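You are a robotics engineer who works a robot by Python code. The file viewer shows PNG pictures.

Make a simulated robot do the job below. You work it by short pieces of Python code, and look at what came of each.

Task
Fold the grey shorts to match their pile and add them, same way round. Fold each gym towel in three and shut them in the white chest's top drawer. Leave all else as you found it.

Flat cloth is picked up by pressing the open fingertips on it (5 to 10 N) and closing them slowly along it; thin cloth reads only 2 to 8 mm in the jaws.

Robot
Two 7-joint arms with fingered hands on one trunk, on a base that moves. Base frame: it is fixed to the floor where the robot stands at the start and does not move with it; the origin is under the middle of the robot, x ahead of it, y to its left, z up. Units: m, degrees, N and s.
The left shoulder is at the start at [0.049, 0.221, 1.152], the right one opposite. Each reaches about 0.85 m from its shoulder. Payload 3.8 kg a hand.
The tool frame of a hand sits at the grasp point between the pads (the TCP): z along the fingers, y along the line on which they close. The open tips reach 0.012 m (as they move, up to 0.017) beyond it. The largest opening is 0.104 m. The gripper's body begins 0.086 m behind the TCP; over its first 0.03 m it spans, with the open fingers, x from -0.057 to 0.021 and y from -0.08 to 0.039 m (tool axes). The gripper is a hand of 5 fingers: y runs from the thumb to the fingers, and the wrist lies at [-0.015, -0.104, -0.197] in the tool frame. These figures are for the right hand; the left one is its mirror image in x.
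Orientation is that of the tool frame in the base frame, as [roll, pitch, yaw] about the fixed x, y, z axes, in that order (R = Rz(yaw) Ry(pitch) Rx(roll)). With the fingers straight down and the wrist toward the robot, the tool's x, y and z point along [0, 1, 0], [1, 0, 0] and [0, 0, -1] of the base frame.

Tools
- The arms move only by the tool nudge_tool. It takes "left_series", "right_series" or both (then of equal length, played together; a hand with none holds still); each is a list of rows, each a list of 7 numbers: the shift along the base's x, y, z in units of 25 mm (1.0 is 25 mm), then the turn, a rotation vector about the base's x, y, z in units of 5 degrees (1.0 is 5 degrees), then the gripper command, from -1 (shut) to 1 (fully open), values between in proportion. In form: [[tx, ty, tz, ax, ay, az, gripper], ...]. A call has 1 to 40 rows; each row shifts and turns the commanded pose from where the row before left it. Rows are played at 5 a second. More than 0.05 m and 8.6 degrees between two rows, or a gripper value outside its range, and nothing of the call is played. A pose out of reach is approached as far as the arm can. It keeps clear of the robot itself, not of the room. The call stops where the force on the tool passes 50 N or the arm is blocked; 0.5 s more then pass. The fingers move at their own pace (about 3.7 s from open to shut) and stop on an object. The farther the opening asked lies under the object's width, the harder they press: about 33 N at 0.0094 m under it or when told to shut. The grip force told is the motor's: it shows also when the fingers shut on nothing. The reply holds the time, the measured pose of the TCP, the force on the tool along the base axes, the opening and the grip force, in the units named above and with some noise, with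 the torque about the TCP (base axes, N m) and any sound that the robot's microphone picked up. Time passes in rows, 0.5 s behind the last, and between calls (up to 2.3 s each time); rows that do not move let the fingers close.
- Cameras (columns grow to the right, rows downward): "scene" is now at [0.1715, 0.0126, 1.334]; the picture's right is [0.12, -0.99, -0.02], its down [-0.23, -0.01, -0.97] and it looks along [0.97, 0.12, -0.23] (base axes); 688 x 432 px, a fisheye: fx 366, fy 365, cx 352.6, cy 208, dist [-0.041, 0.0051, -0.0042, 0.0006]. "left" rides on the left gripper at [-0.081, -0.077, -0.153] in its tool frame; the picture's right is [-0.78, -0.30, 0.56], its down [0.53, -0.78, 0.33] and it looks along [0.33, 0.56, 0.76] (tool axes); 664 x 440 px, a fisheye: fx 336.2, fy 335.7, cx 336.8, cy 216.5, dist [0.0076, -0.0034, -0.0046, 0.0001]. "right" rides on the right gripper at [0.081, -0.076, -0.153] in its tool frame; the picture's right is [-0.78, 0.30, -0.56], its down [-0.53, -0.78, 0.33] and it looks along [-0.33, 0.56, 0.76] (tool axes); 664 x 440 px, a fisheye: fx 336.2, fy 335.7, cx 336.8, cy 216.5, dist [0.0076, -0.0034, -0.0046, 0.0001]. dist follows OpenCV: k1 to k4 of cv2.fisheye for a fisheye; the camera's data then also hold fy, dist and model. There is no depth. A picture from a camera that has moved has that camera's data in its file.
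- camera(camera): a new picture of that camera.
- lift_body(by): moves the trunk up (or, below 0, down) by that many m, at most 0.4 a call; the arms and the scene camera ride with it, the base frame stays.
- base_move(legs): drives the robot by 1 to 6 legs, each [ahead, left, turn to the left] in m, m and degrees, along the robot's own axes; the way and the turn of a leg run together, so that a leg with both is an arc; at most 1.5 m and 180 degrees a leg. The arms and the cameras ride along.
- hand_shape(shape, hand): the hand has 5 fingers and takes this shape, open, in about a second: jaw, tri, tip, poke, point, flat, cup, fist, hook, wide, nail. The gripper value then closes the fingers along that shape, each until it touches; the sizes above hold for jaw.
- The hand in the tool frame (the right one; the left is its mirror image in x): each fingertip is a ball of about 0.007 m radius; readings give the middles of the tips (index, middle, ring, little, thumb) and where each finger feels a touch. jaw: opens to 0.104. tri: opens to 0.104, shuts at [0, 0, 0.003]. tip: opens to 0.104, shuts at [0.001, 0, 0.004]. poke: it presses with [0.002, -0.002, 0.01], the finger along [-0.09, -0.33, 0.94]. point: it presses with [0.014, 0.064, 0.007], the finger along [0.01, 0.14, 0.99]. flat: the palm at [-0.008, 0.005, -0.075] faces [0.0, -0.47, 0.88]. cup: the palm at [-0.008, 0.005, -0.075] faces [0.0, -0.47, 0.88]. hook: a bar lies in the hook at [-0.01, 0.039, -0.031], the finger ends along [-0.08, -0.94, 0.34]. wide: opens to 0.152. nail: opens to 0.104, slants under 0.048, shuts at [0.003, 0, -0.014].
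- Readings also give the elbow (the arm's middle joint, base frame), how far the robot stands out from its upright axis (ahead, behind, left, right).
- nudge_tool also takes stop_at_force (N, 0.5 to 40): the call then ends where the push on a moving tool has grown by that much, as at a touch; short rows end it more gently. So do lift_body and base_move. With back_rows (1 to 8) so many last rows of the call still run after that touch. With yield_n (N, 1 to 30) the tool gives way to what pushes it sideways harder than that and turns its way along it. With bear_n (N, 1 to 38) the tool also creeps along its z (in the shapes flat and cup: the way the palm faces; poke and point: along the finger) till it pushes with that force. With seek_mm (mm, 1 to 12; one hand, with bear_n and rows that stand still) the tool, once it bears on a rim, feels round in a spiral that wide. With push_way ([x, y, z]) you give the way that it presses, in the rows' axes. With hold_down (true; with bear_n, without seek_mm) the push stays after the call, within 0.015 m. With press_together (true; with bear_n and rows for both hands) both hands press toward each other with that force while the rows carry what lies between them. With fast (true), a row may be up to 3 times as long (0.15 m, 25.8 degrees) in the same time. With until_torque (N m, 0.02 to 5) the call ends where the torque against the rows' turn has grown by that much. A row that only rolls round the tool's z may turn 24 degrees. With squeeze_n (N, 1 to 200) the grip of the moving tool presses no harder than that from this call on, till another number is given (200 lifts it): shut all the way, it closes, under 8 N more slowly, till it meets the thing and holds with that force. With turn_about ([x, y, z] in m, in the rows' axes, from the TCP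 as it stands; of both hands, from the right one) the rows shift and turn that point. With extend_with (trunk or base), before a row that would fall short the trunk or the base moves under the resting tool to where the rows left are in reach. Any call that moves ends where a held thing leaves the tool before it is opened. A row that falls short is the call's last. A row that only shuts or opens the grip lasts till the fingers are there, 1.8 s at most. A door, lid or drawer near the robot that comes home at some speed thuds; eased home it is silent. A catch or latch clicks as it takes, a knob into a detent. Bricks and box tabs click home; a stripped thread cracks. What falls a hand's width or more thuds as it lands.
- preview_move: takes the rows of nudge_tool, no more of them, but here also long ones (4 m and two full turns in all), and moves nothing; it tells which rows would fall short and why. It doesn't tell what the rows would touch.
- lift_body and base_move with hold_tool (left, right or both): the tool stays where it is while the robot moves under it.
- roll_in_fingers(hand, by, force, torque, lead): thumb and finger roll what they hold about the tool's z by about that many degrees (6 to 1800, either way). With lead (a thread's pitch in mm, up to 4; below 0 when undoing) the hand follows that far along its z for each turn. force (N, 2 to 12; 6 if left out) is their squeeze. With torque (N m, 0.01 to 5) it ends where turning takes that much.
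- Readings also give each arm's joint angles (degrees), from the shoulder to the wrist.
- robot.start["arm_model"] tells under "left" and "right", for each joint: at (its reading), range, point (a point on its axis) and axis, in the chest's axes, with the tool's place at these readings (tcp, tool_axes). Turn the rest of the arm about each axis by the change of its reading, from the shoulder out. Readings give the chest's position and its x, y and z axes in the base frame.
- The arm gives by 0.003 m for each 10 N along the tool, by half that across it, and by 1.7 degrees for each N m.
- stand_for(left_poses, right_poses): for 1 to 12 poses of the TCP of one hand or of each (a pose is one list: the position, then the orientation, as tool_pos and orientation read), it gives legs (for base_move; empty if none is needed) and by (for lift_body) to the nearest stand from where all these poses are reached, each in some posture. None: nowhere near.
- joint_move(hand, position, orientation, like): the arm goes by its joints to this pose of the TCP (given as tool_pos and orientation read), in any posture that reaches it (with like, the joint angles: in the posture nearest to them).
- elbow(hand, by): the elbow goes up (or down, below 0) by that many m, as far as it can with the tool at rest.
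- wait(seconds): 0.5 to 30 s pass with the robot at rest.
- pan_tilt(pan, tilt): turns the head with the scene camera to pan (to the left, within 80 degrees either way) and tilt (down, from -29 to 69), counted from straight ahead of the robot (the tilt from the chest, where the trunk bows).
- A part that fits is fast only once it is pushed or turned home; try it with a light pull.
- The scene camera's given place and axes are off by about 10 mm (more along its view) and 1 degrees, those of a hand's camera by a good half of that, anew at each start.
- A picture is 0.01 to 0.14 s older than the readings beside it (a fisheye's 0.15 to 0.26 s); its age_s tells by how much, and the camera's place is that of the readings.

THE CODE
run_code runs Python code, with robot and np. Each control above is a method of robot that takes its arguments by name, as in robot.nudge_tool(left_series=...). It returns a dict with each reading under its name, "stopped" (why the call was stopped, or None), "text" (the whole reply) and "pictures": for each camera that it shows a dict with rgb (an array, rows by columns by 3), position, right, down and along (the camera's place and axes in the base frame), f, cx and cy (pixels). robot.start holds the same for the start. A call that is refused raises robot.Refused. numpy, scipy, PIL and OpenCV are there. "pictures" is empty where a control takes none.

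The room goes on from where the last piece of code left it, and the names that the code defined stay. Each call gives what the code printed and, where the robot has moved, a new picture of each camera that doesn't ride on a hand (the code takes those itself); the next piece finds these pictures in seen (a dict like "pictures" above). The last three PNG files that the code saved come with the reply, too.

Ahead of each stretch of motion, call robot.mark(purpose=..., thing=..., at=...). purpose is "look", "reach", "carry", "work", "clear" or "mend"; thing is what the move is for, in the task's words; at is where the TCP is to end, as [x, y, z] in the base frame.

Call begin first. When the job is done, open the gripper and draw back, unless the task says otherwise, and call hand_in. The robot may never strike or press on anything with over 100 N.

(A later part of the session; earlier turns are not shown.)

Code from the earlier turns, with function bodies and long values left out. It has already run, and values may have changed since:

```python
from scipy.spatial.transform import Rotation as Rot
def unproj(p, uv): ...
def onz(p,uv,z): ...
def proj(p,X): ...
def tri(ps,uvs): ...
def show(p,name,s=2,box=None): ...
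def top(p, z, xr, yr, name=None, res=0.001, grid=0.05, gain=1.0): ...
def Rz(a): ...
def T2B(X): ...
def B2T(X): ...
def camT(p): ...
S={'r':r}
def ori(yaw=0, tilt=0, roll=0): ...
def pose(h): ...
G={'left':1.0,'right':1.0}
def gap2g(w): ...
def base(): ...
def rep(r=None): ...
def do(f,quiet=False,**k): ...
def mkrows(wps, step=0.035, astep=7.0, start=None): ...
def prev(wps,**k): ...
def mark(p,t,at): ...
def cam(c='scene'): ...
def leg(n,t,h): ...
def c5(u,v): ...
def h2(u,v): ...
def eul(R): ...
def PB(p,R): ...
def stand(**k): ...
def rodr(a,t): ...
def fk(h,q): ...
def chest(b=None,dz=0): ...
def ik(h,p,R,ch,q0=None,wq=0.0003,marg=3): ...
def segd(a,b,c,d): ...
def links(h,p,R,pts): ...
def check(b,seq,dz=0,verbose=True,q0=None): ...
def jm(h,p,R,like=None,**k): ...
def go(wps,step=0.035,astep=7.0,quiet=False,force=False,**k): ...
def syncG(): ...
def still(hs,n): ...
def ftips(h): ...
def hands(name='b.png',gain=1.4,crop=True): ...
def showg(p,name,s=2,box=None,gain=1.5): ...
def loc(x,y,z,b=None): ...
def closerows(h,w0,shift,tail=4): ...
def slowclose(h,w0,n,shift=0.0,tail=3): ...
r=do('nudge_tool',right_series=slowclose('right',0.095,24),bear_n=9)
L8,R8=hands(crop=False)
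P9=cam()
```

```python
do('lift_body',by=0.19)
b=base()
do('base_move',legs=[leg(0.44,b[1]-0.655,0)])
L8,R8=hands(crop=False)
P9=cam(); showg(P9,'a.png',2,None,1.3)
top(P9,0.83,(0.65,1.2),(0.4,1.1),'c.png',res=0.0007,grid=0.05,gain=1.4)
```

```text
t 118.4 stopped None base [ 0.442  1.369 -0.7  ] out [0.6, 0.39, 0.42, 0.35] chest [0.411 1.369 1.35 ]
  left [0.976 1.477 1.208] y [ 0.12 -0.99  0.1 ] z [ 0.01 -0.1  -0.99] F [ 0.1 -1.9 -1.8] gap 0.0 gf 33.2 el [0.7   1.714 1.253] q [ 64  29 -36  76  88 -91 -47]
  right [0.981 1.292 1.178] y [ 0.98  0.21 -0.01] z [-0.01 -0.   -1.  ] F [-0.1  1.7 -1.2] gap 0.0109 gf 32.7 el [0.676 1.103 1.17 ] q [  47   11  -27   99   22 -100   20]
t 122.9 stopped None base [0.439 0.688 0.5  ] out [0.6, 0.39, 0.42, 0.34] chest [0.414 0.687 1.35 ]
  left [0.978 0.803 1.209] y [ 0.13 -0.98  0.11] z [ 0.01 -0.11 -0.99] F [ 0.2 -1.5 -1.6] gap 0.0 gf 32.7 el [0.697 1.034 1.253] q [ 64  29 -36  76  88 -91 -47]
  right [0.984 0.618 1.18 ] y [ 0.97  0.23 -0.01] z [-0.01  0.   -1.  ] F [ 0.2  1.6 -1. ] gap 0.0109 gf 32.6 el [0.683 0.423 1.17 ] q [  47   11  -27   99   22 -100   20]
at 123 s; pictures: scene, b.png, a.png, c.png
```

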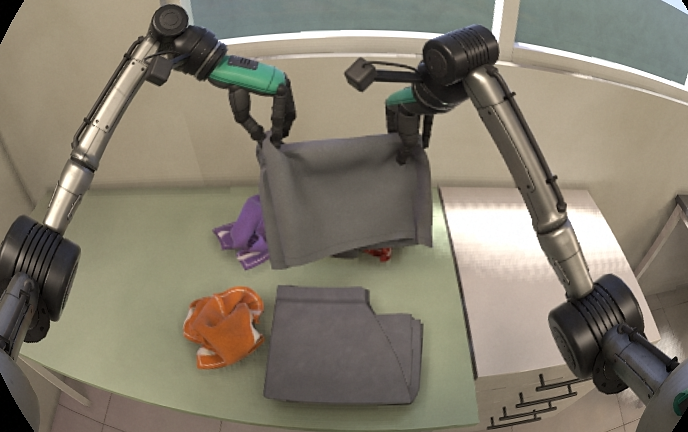

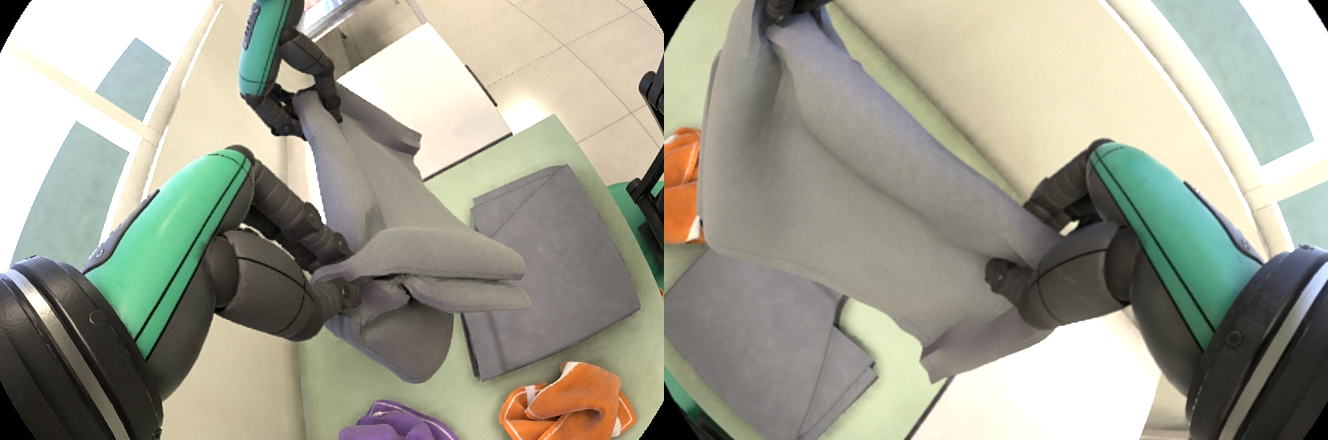

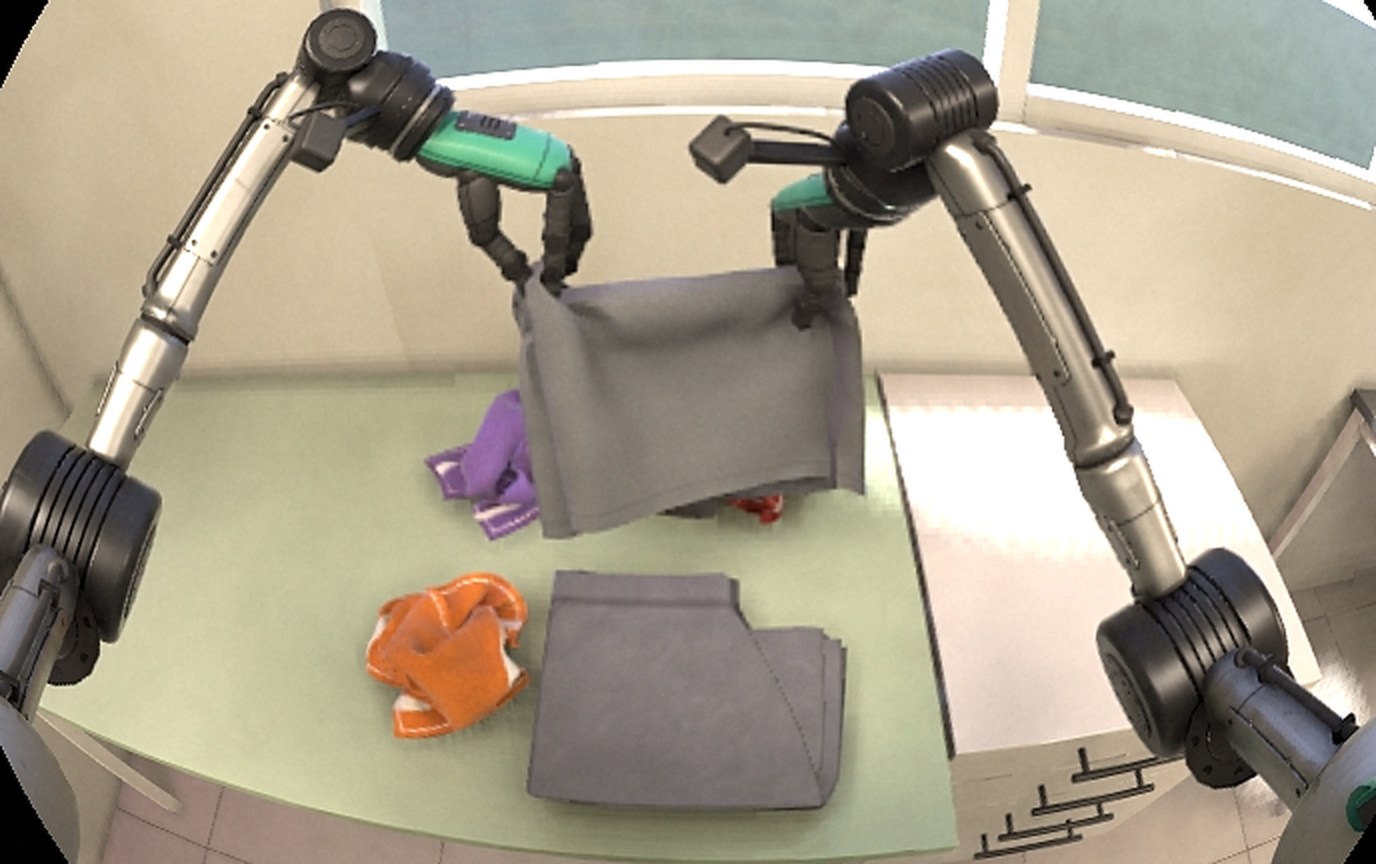

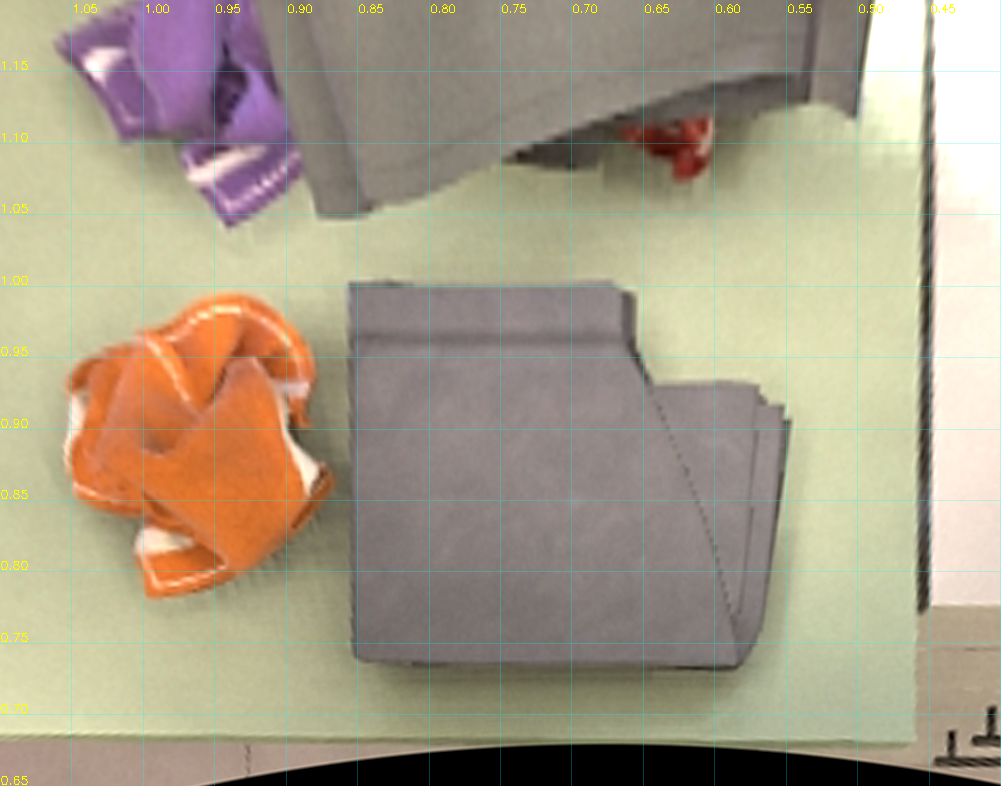

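```python
print(tri([P9,L8],[(264,397),(639,307)]),tri([P9,L8],[(278,285.5),(481,379)]),tri([P9,L8],[(411,402),(567,164)]),tri([P9,R8],[(411,314),(209,362)]))
def RY(a): return Rot.from_euler('y',-a,degrees=True).as_matrix()
def lay(a,ar):
    return RY(a)@ori(-86,6), ori(6,ar)
q0={h:S['r'][h+'_joint angles'] for h in ('left','right')}
path=[(1.01,1.14,40,30),(0.94,1.07,50,38),(0.85,0.985,58,45),(0.785,0.915,63,48),(0.755,0.875,65,50)]
for bn,dz in ((0.30,0),(0.30,-0.12),(0.36,0)):
    seq=[]
    for n,z,a,ar in path:
        RL,RR=lay(a,ar); k=0.035
        seq.append({'left':([n,0.812,z],RL),'right':([n+k*np.sin(np.radians(ar))*0.8,0.628,z+0.008-k*np.cos(np.radians(ar))*0.9],RR)})
    print(bn,dz,check((bn,0.70,0),seq,dz=dz,q0=q0))
```

```text
(array([0.738, 0.851, 0.832]), [0.2941082157502167, 0.3447010042714604]) (array([0.995, 0.855, 0.837]), [0.7409515967430442, 1.0343044047830419]) (array([0.733, 0.585, 0.832]), [1.0932045209158379, 1.1243376027434748]) (array([0.938, 0.569, 0.817]), [0.9043905311060975, 1.2721824469352478])
 l e0.000 a0.0 q[ 63  19 -37  51  81 -58 -96] el[0.58 1.   1.24] r e0.000 a0.0 q[ 47   6 -31  68   0 -45  29] el[0.54 0.46 1.17] clr 0.085
 l e0.000 a0.0 q[ 39  30 -35  80  77 -43 -96] el[0.5  1.05 1.16] r e0.000 a0.0 q[ 25   8 -28  84 -19 -35  38] el[0.46 0.45 1.1 ] clr 0.084
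 l e0.000 a0.0 q[  15   37  -33   95   79  -25 -108] el[0.4  1.08 1.12] r e0.000 a0.0 q[ -1  -7 -12  90 -41 -11  35] el[0.34 0.52 1.06] clr 0.083
 l e0.000 a0.0 q[  -3   29  -23   95   95  -23 -143] el[0.33 1.05 1.09] r e0.000 a0.0 q[ -1  16 -37  86 -92 -30 110] el[0.33 0.42 1.06] clr 0.082
 l e0.000 a0.0 q[ -10   21  -17   91  103  -27 -164] el[0.29 1.02 1.07] r e0.000 a0.0 q[   0   18  -44   79 -103  -39  125] el[0.34 0.41 1.07] clr 0.082
0.3 0 [0.    0.03  0.082]
 l e0.000 a0.0 q[ 74  19 -37  52  80 -66 -87] el[0.59 1.   1.17] r e0.000 a0.0 q[ 57   6 -29  73   7 -58  24] el[0.57 0.46 1.09] clr 0.085
 l e0.000 a0.0 q[ 49  33 -34  88  75 -53 -81] el[0.52 1.07 1.08] r e0.000 a0.0 q[ 35  12 -30  95  -7 -52  33] el[0.5  0.43 1.01] clr 0.084
 l e0.000 a0.0 q[ 23  44 -31 109  67 -34 -82] el[0.42 1.11 1.04] r e0.000 a0.0 q[ 10  13 -28 109 -29 -39  43] el[0.39 0.43 0.95] clr 0.083
 l e0.000 a0.0 q[  5  49 -32 116  62 -17 -88] el[0.36 1.13 1.03] r e0.000 a0.0 q[-10   6 -23 110 -52 -22  53] el[0.29 0.46 0.94] clr 0.082
 l e0.000 a0.0 q[  1  52 -37 114  61  -6 -91] el[0.34 1.14 1.04] r e0.000 a0.0 q[-14   9 -25 106 -81 -21  84] el[0.27 0.45 0.94] clr 0.082
0.3 -0.12 [0.    0.021 0.082]
 l e0.000 a0.0 q[ 52  29 -36  76  77 -57 -83] el[0.6  1.05 1.2 ] r e0.000 a0.0 q[ 37  11 -31  87  -3 -53  31] el[0.57 0.44 1.13] clr 0.085
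 l e0.000 a0.0 q[ 29  38 -34  97  72 -40 -86] el[0.51 1.09 1.15] r e0.000 a0.0 q[ 16  13 -30  99 -22 -40  41] el[0.48 0.43 1.08] clr 0.084
 l e0.000 a0.0 q[  8  46 -36 108  71 -18 -96] el[0.43 1.12 1.14] r e0.000 a0.0 q[-12  -5 -15 102 -48 -12  40] el[0.34 0.51 1.06] clr 0.083
 l e0.000 a0.0 q[  8  54 -56 105  60   8 -89] el[0.42 1.14 1.16] r e0.000 a0.0 q[-10  18 -37  95 -96 -33 110] el[0.35 0.4  1.07] clr 0.082
 l e0.000 a0.0 q[  7  52 -62  99  55  17 -88] el[0.41 1.13 1.15] r e0.000 a0.0 q[  -9   20  -44   87 -106  -42  124] el[0.35 0.39 1.07] clr 0.082
0.36 0 [0.    0.026 0.082]
at 123 s; pictures: none, as the robot has not moved
```

```python
def laypt(n,z,a,ar,k=0.035,tl=0.811,tr=0.627):
    RL,RR=lay(a,ar)
    return ([n,tl,z],RL,-1),([n+k*np.sin(np.radians(ar))*0.8,tr,z+0.008-k*np.cos(np.radians(ar))*0.9],RR,-1)
l,r_=laypt(0.985,1.21,35,25)
go({'left':[l],'right':[r_]},astep=5,quiet=True)
do('base_move',legs=[leg(0.30,0.705,0)],hold_tool='both',quiet=True)
do('lift_body',by=-0.075)
L8,R8=hands(crop=False)
P9=cam(); showg(P9,'a.png',2,None,1.3)
```

```text
t 132.2 stopped None base [ 0.307  0.704 -0.2  ] out [0.73, 0.39, 0.36, 0.35] chest [0.288 0.703 1.274]
  left [0.99  0.808 1.137] y [-0.01 -0.99  0.13] z [ 0.58 -0.11 -0.81] F [ 1.1 -0.6 -1.7] gap 0.0 gf 33.3 el [0.591 0.994 1.162] q [ 64  16 -24  63  67 -74 -82]
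  right [1.001 0.624 1.116] y [0.9  0.09 0.42] z [ 0.42  0.04 -0.91] F [ 0.1  0.7 -1.2] gap 0.0099 gf 33.3 el [0.558 0.481 1.091] q [ 48   2 -21  81   2 -64  17]
at 133 s; pictures: scene, b.png, a.png
```

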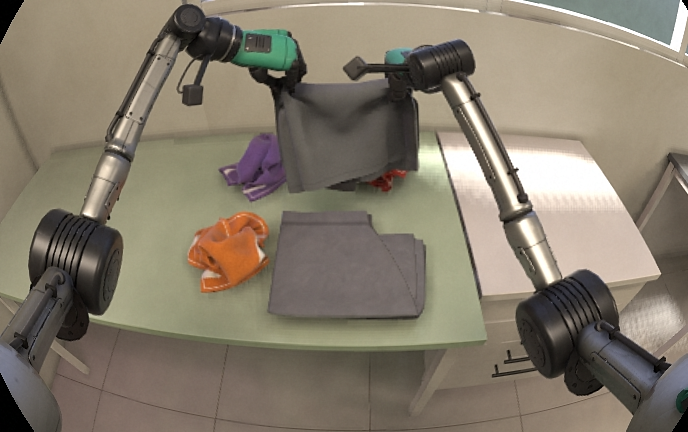

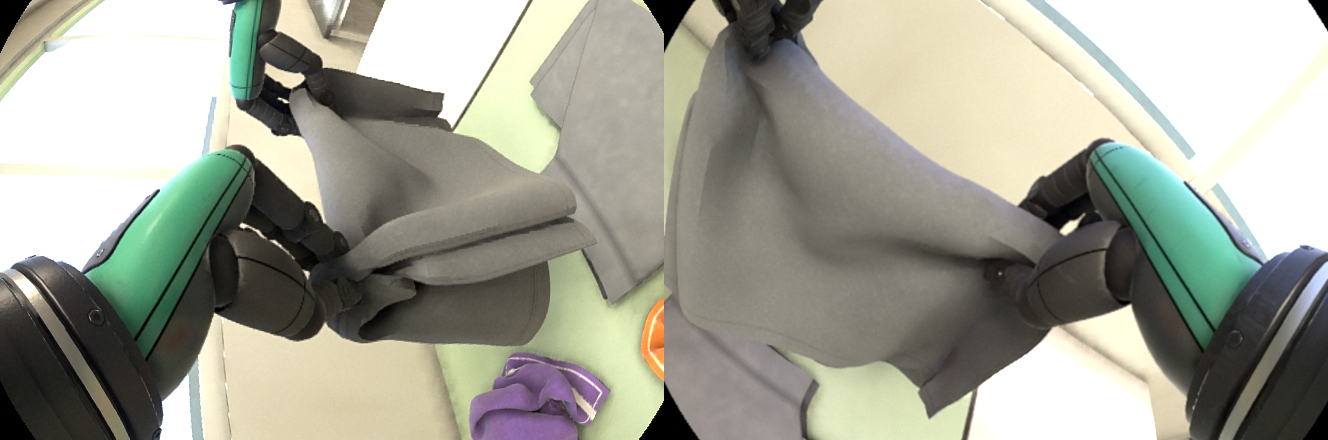

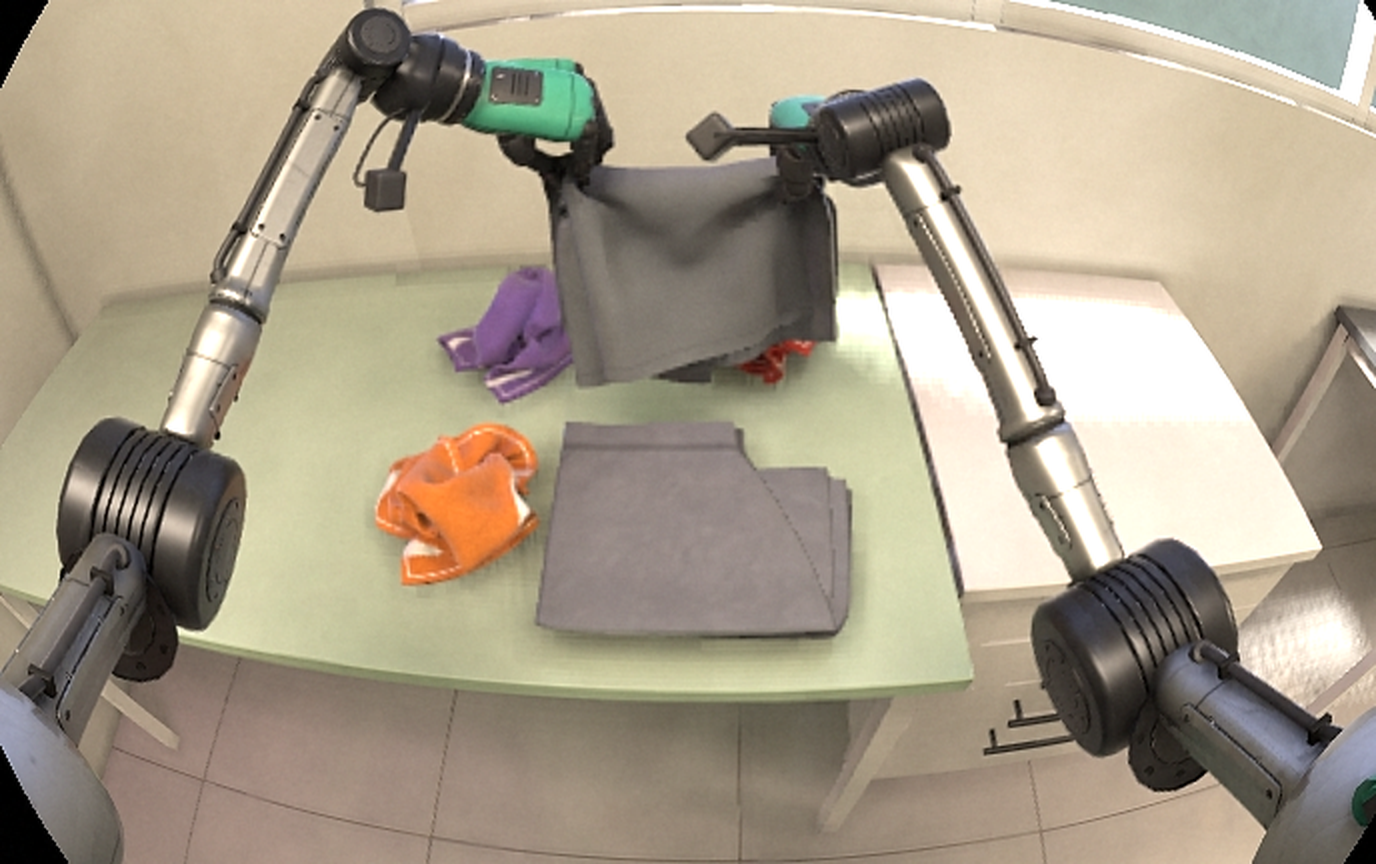

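```python
print('hem L',tri([P9,L8],[(289,192),(595,243)]))
print('hem R',tri([P9,L8,R8],[(417,170),(444,93),(265,417)]))
print('pile NL',tri([P9,L8],[(283,211),(610,303)]), onz(P9,[(283,211),(268,312),(418,315)],0.834))
showg(L8,'b.png',3,(280,40,664,380),1.2)
showg(P9,'a.png',5,(250,60,450,240),1.4)
```

```text
hem L (array([0.933, 0.822, 0.946]), [0.17192545491690175, 0.40309170229283287])
hem R (array([0.972, 0.577, 0.964]), [1.6741481119595336, 5.8701232601494935, 4.835325539290391])
pile NL (array([0.993, 0.857, 0.836]), [0.19159412477500096, 0.38404292712241894]) [[0.995 0.857 0.834]
 [0.736 0.853 0.834]
 [0.731 0.586 0.834]]
at 133 s; pictures: b.png, a.png
```

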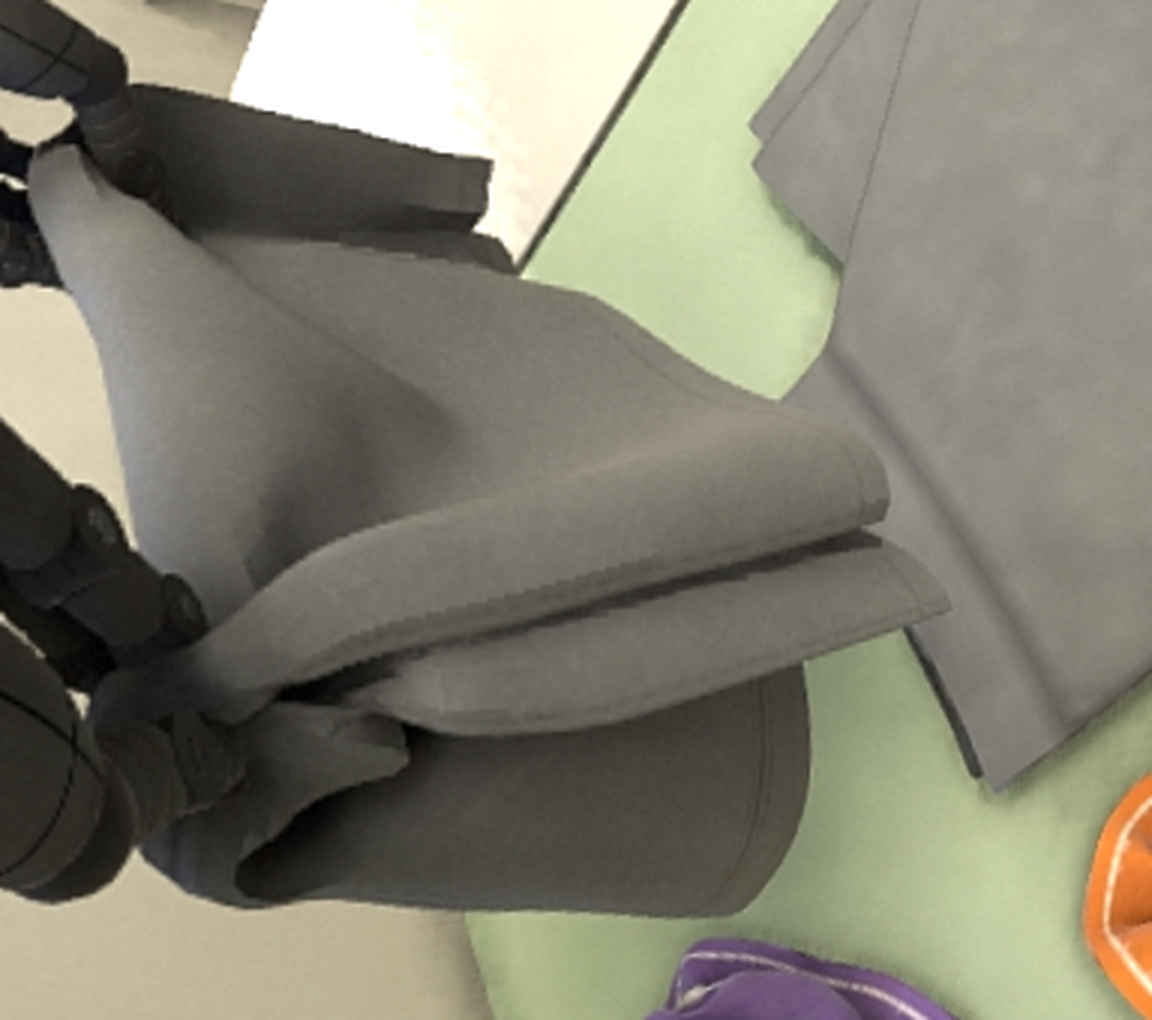

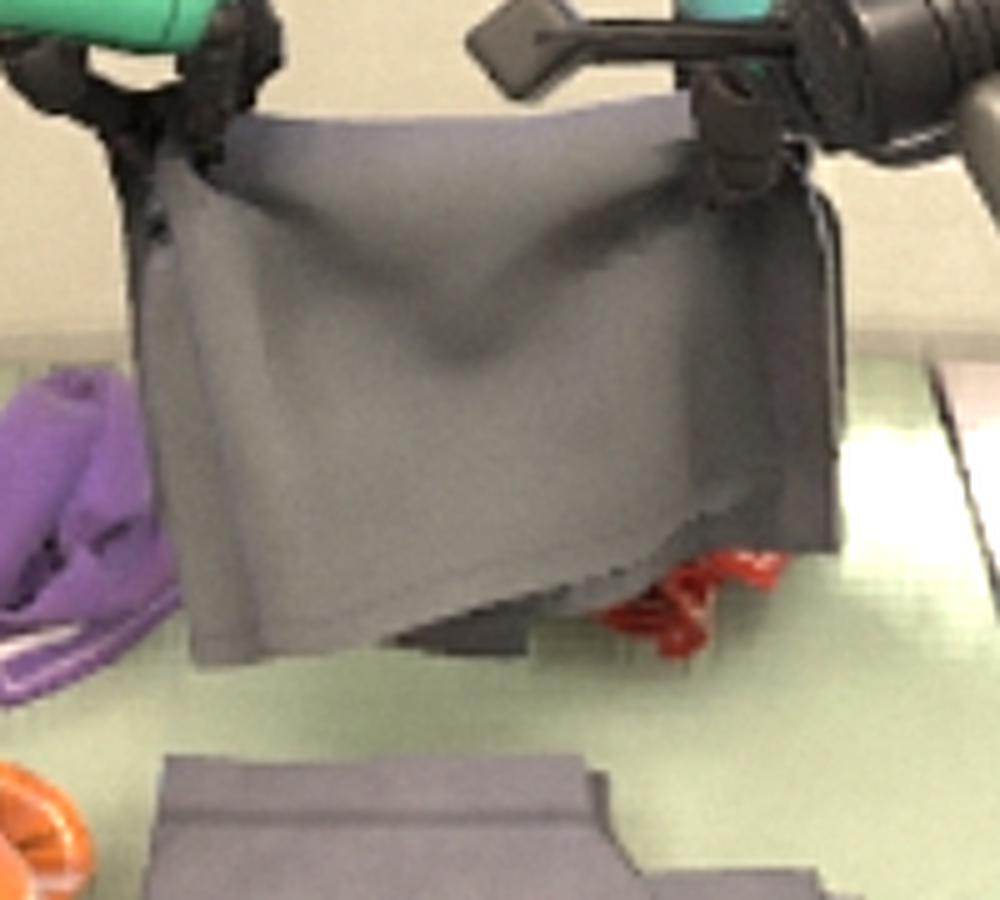

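```python
pts=[laypt(0.972,1.045,48,33,tl=0.813,tr=0.629),laypt(0.90,1.02,52,38,tl=0.813,tr=0.629),laypt(0.835,0.985,56,42,tl=0.813,tr=0.629),laypt(0.785,0.935,60,45,tl=0.813,tr=0.629)]
go({'left':[p[0] for p in pts],'right':[p[1] for p in pts]},step=0.02,astep=4)
L8,R8=hands(crop=False)
P9=cam(); showg(P9,'a.png',3,(150,100,560,400),1.4)
```

```text
t 138.6 stopped None base [ 0.306  0.704 -0.2  ] out [0.52, 0.39, 0.44, 0.35] chest [0.287 0.703 1.274]
  left [0.784 0.813 0.934] y [-0.06 -0.99  0.11] z [ 0.87 -0.1  -0.49] F [ 1.6 -0.8 -1.1] gap 0.0 gf 33.2 el [0.327 1.075 1.022] q [  -5   33  -17  115   65  -32 -104]
  right [0.803 0.629 0.92 ] y [0.7  0.07 0.71] z [ 0.7   0.07 -0.71] F [ 0.4  0.9 -0.5] gap 0.0089 gf 32.7 el [0.301 0.439 0.984] q [ -8  11 -26 109 -54 -26  60]
   left joints allow a turn about the tool's z of: [230.0, -60.0] | right joints allow a turn about the tool's z of: [10.0, -110.0]
at 139 s; pictures: scene, b.png, a.png
```

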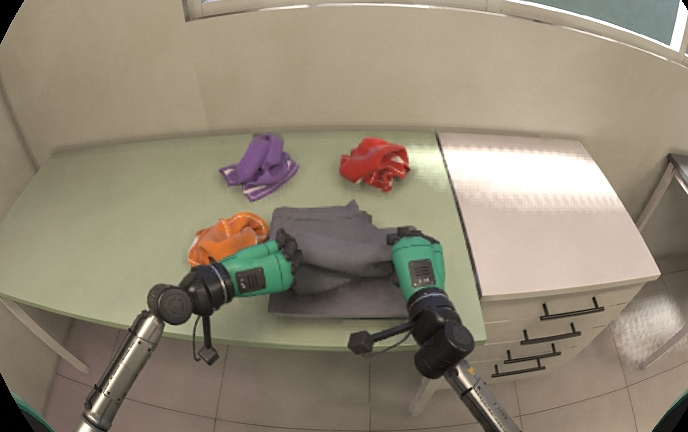

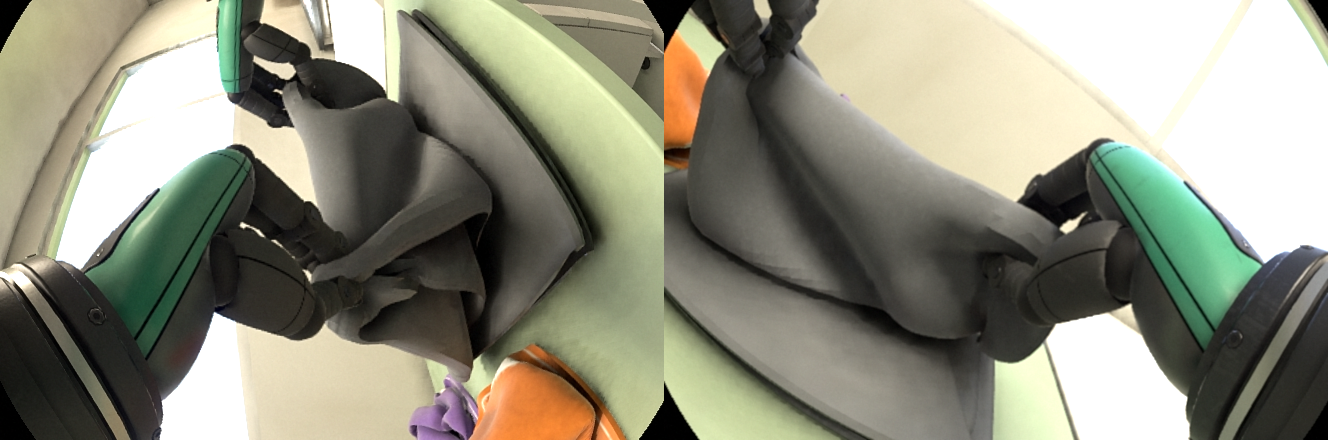

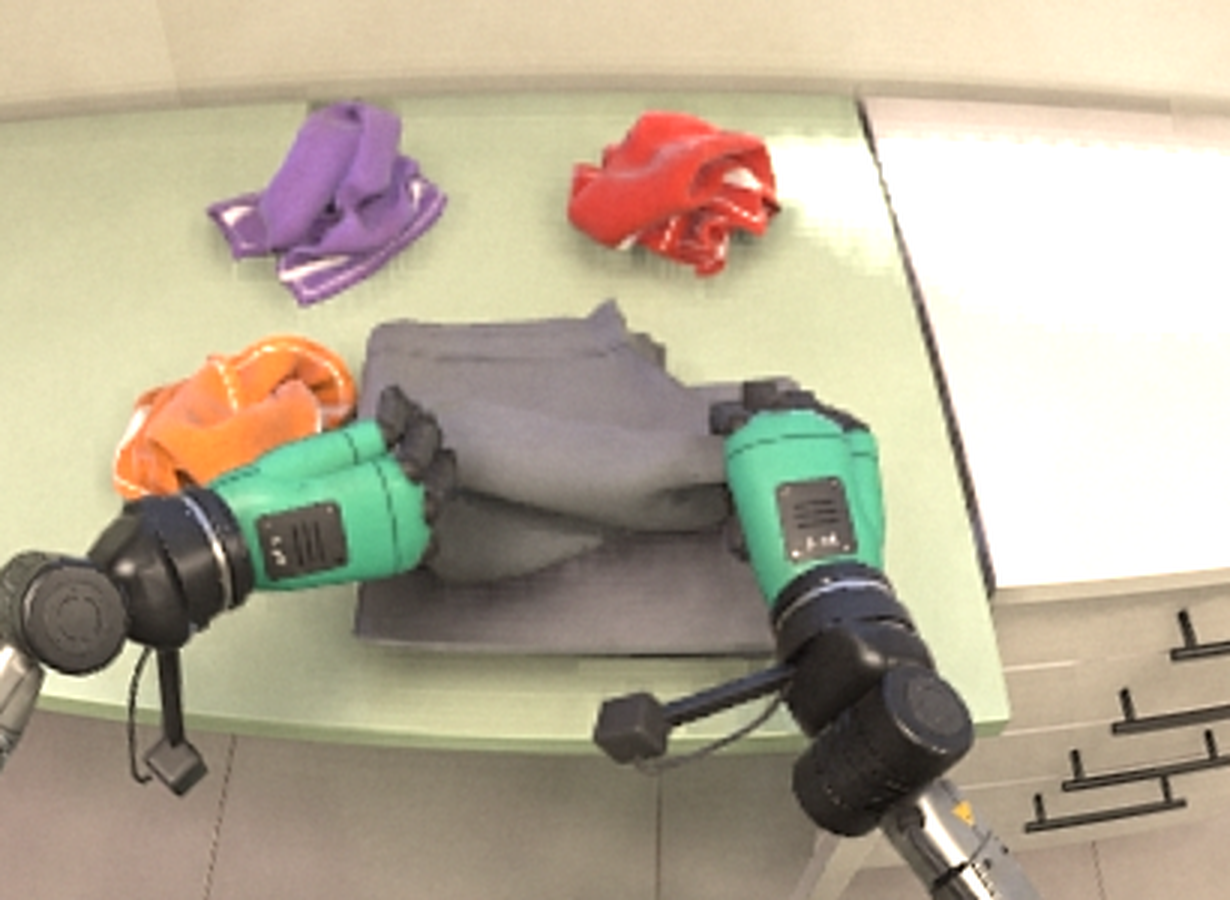

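```python
pts=[laypt(0.757,0.90,63,47,tl=0.813,tr=0.629),laypt(0.748,0.88,65,48,tl=0.813,tr=0.629)]
go({'left':[p[0] for p in pts],'right':[p[1] for p in pts]},step=0.012,astep=4)
L8,R8=hands(crop=True)
P9=cam(); showg(P9,'a.png',4,(190,150,500,380),1.4)
```

```text
t 140.5 stopped None base [ 0.306  0.704 -0.2  ] out [0.49, 0.39, 0.46, 0.35] chest [0.287 0.703 1.274]
  left [0.748 0.813 0.881] y [-0.06 -0.99  0.11] z [ 0.9  -0.1  -0.41] F [ 1.4 -0.5 -0.6] gap 0.0 gf 33.1 el [0.295 1.084 1.029] q [ -12   35  -21  111   85  -18 -132]
  right [0.77  0.629 0.867] y [0.67 0.07 0.74] z [ 0.74  0.08 -0.67] F [0.6 0.8 0. ] gap 0.0089 gf 32.9 el [0.277 0.428 0.988] q [-13  13 -29 103 -88 -24  94]
   left joints allow a turn about the tool's z of: [210.0, -60.0] | right joints allow a turn about the tool's z of: [30.0, -120.0]
at 140 s; pictures: scene, b.png, a.png
```

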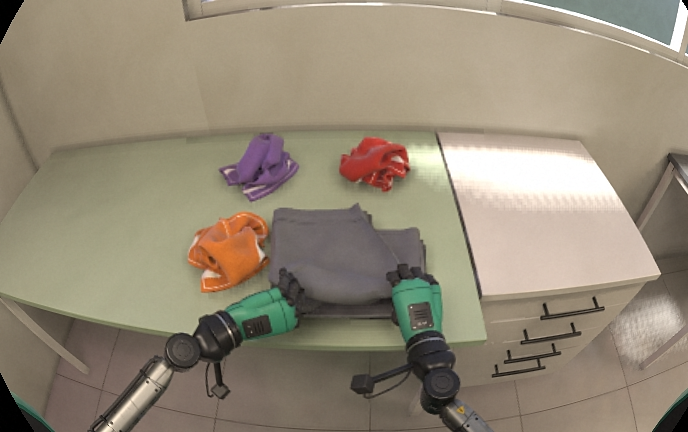

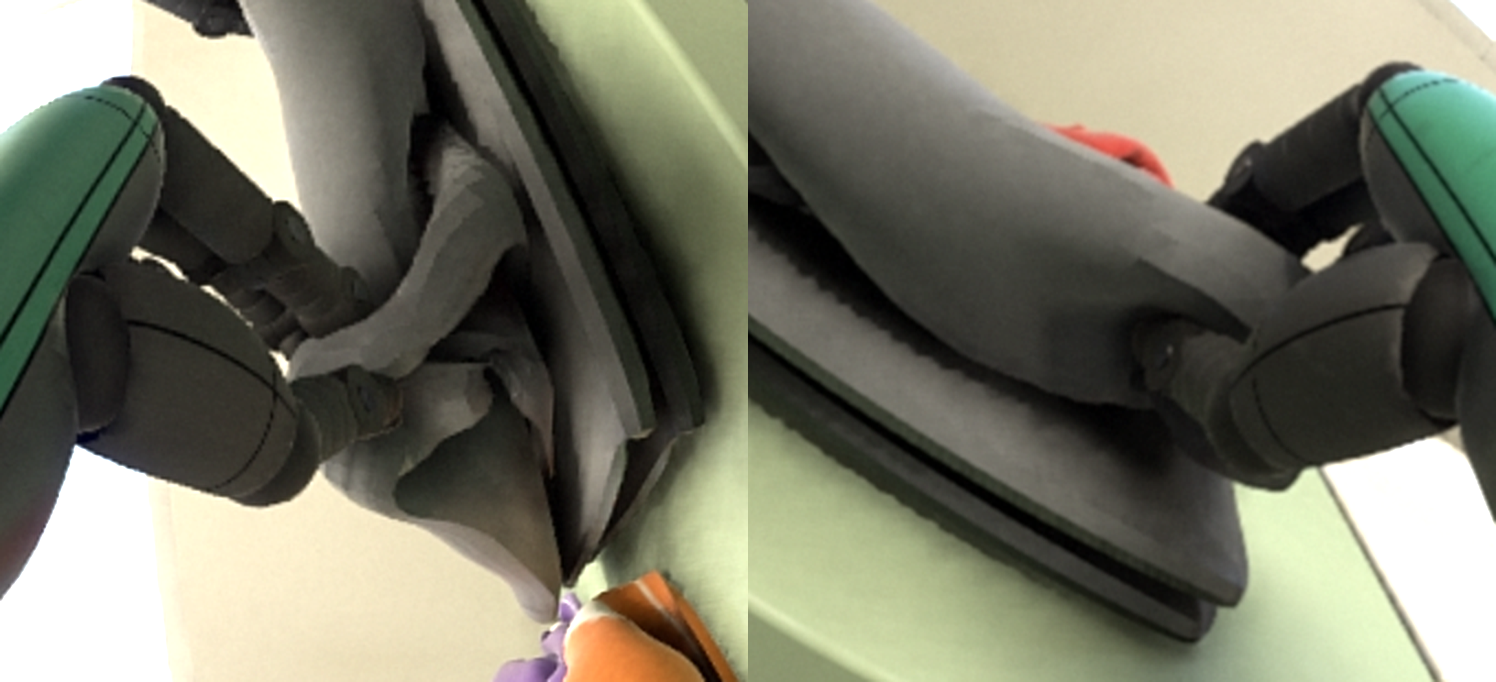

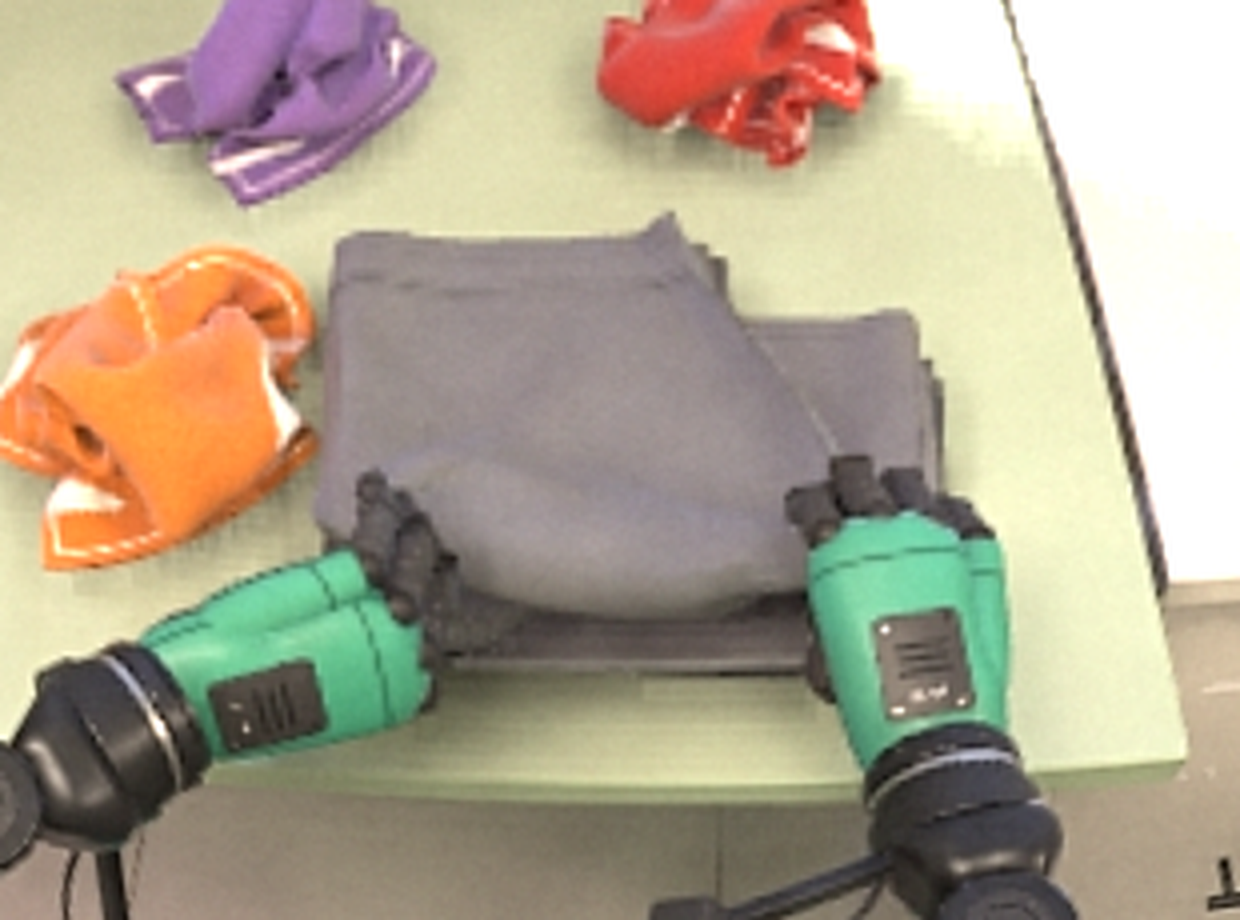

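```python
mark('clear','grey shorts',[0.68,0.6,0.95])
go({'left':[([0.746,0.826,0.878],None,gap2g(0.045),8),([0.70,0.835,0.895],None,gap2g(0.05),5),([0.70,0.93,0.99],RY(30)@ori(-60,5),gap2g(0.06))],
    'right':[([0.768,0.628,0.876],None,gap2g(0.045)),([0.70,0.622,0.885],None,gap2g(0.05)),([0.71,0.50,0.99],ori(20,20),gap2g(0.06))]})
L8,R8=hands(crop=False,gain=1.2)
P9=cam(); showg(P9,'a.png',4,(190,150,500,380),1.4)
top(P9,0.85,(0.65,1.2),(0.4,1.1),'c.png',res=0.0007,grid=0.05,gain=1.4)
```

```text
t 145.0 stopped None base [ 0.307  0.704 -0.2  ] out [0.46, 0.39, 0.52, 0.58] chest [0.287 0.703 1.274]
  left [0.7   0.929 0.99 ] y [ 0.39 -0.86  0.33] z [ 0.54 -0.08 -0.84] F [ 1.  -0.3 -0.5] gap 0.0591 gf 0.0 el [0.253 1.142 1.091] q [-29  47  16 133  75 -43 -59]
  right [0.71 0.5  0.99] y [0.88 0.32 0.35] z [ 0.33  0.12 -0.94] F [ 0.3  0.2 -0.4] gap 0.0601 gf 0.1 el [0.336 0.196 1.207] q [-15  79 -10 139  15 -37  58]
   left joints allow a turn about the tool's z of: [230.0, -60.0] | right joints allow a turn about the tool's z of: [110.0, -20.0]
at 145 s; pictures: scene, b.png, a.png, c.png
```

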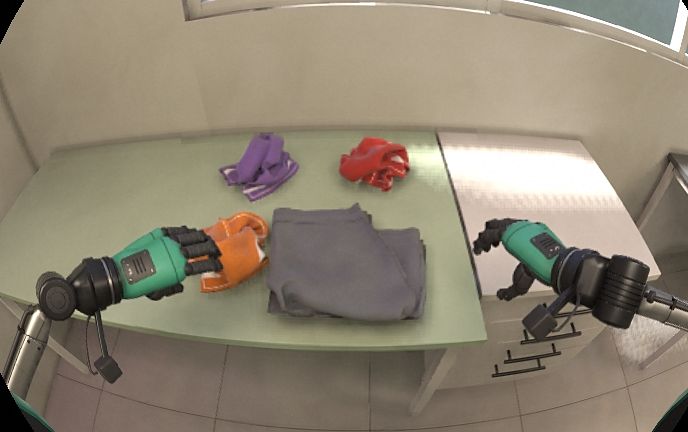

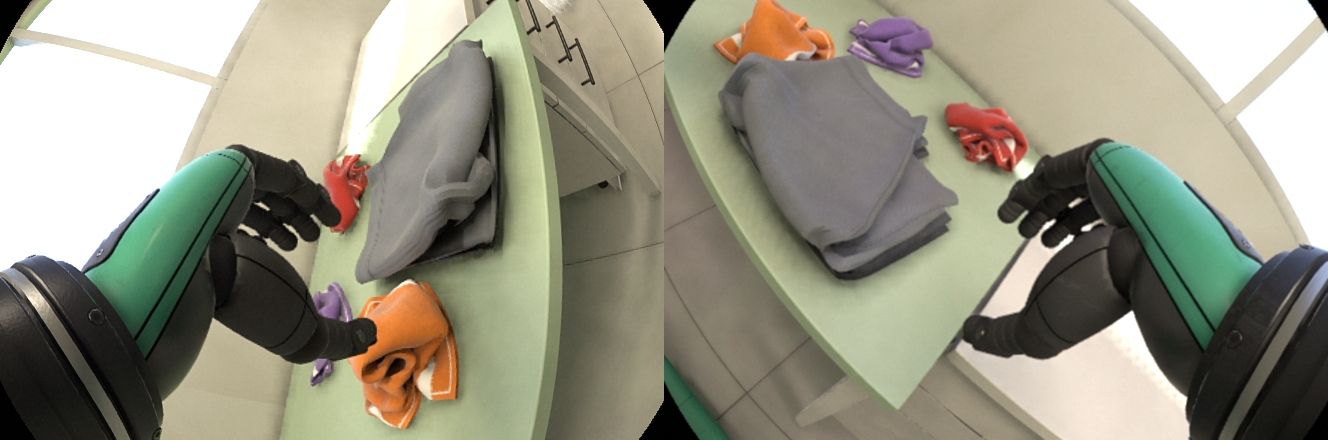

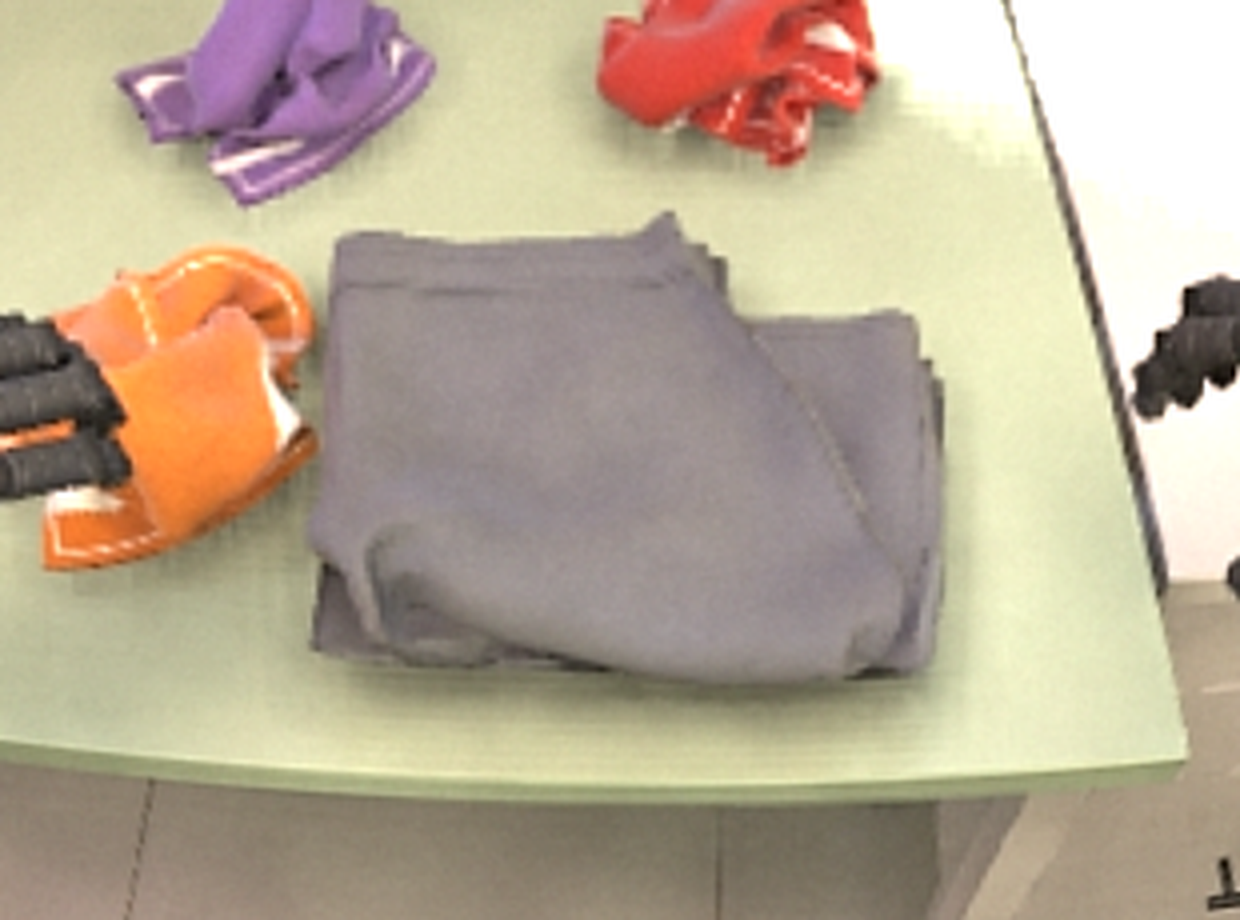

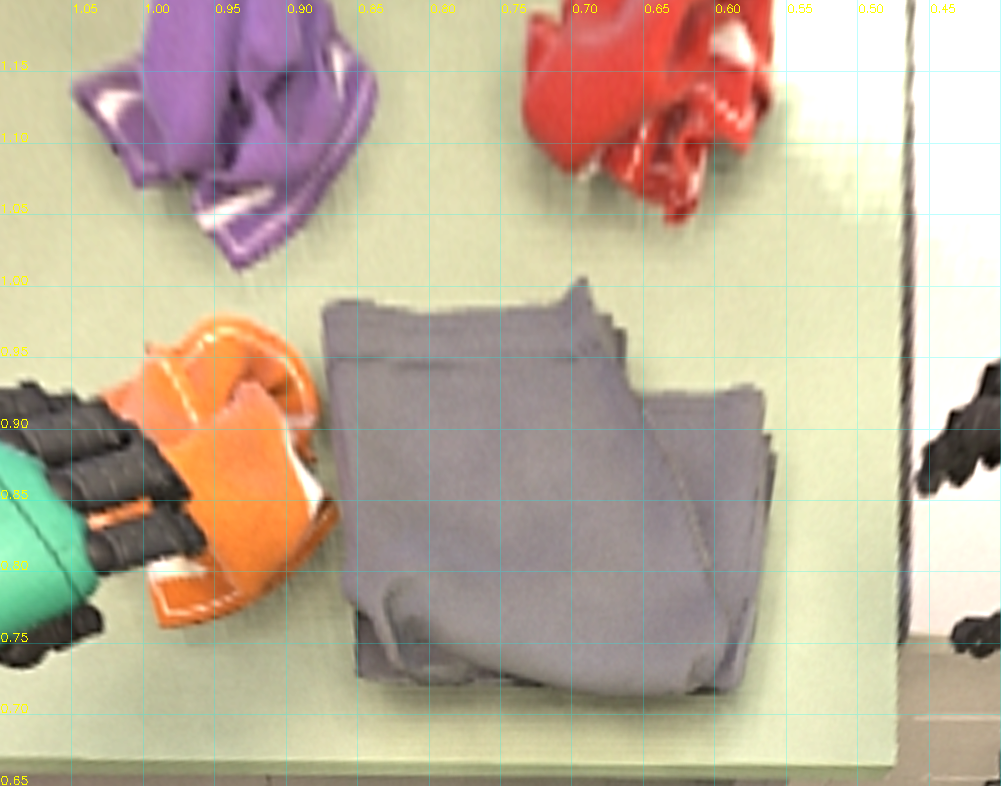

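```python
showg(L8,'a.png',4,(330,20,560,300),1.3)
showg(R8,'b.png',4,(30,30,320,300),1.3)
def s4(u,v): return (190+u/4-0.4,150+v/4-0.4)
print(tri([P9,L8],[s4(380,540),(427,187)]),tri([P9,R8],[s4(380,540),(83,57)]))
```

```text
(array([0.754, 0.815, 0.896]), [0.9739517691547134, 1.734550054527139]) (array([0.744, 0.811, 0.917]), [1.2144546802776746, 1.9144926471069528])
at 145 s; pictures: a.png, b.png
```

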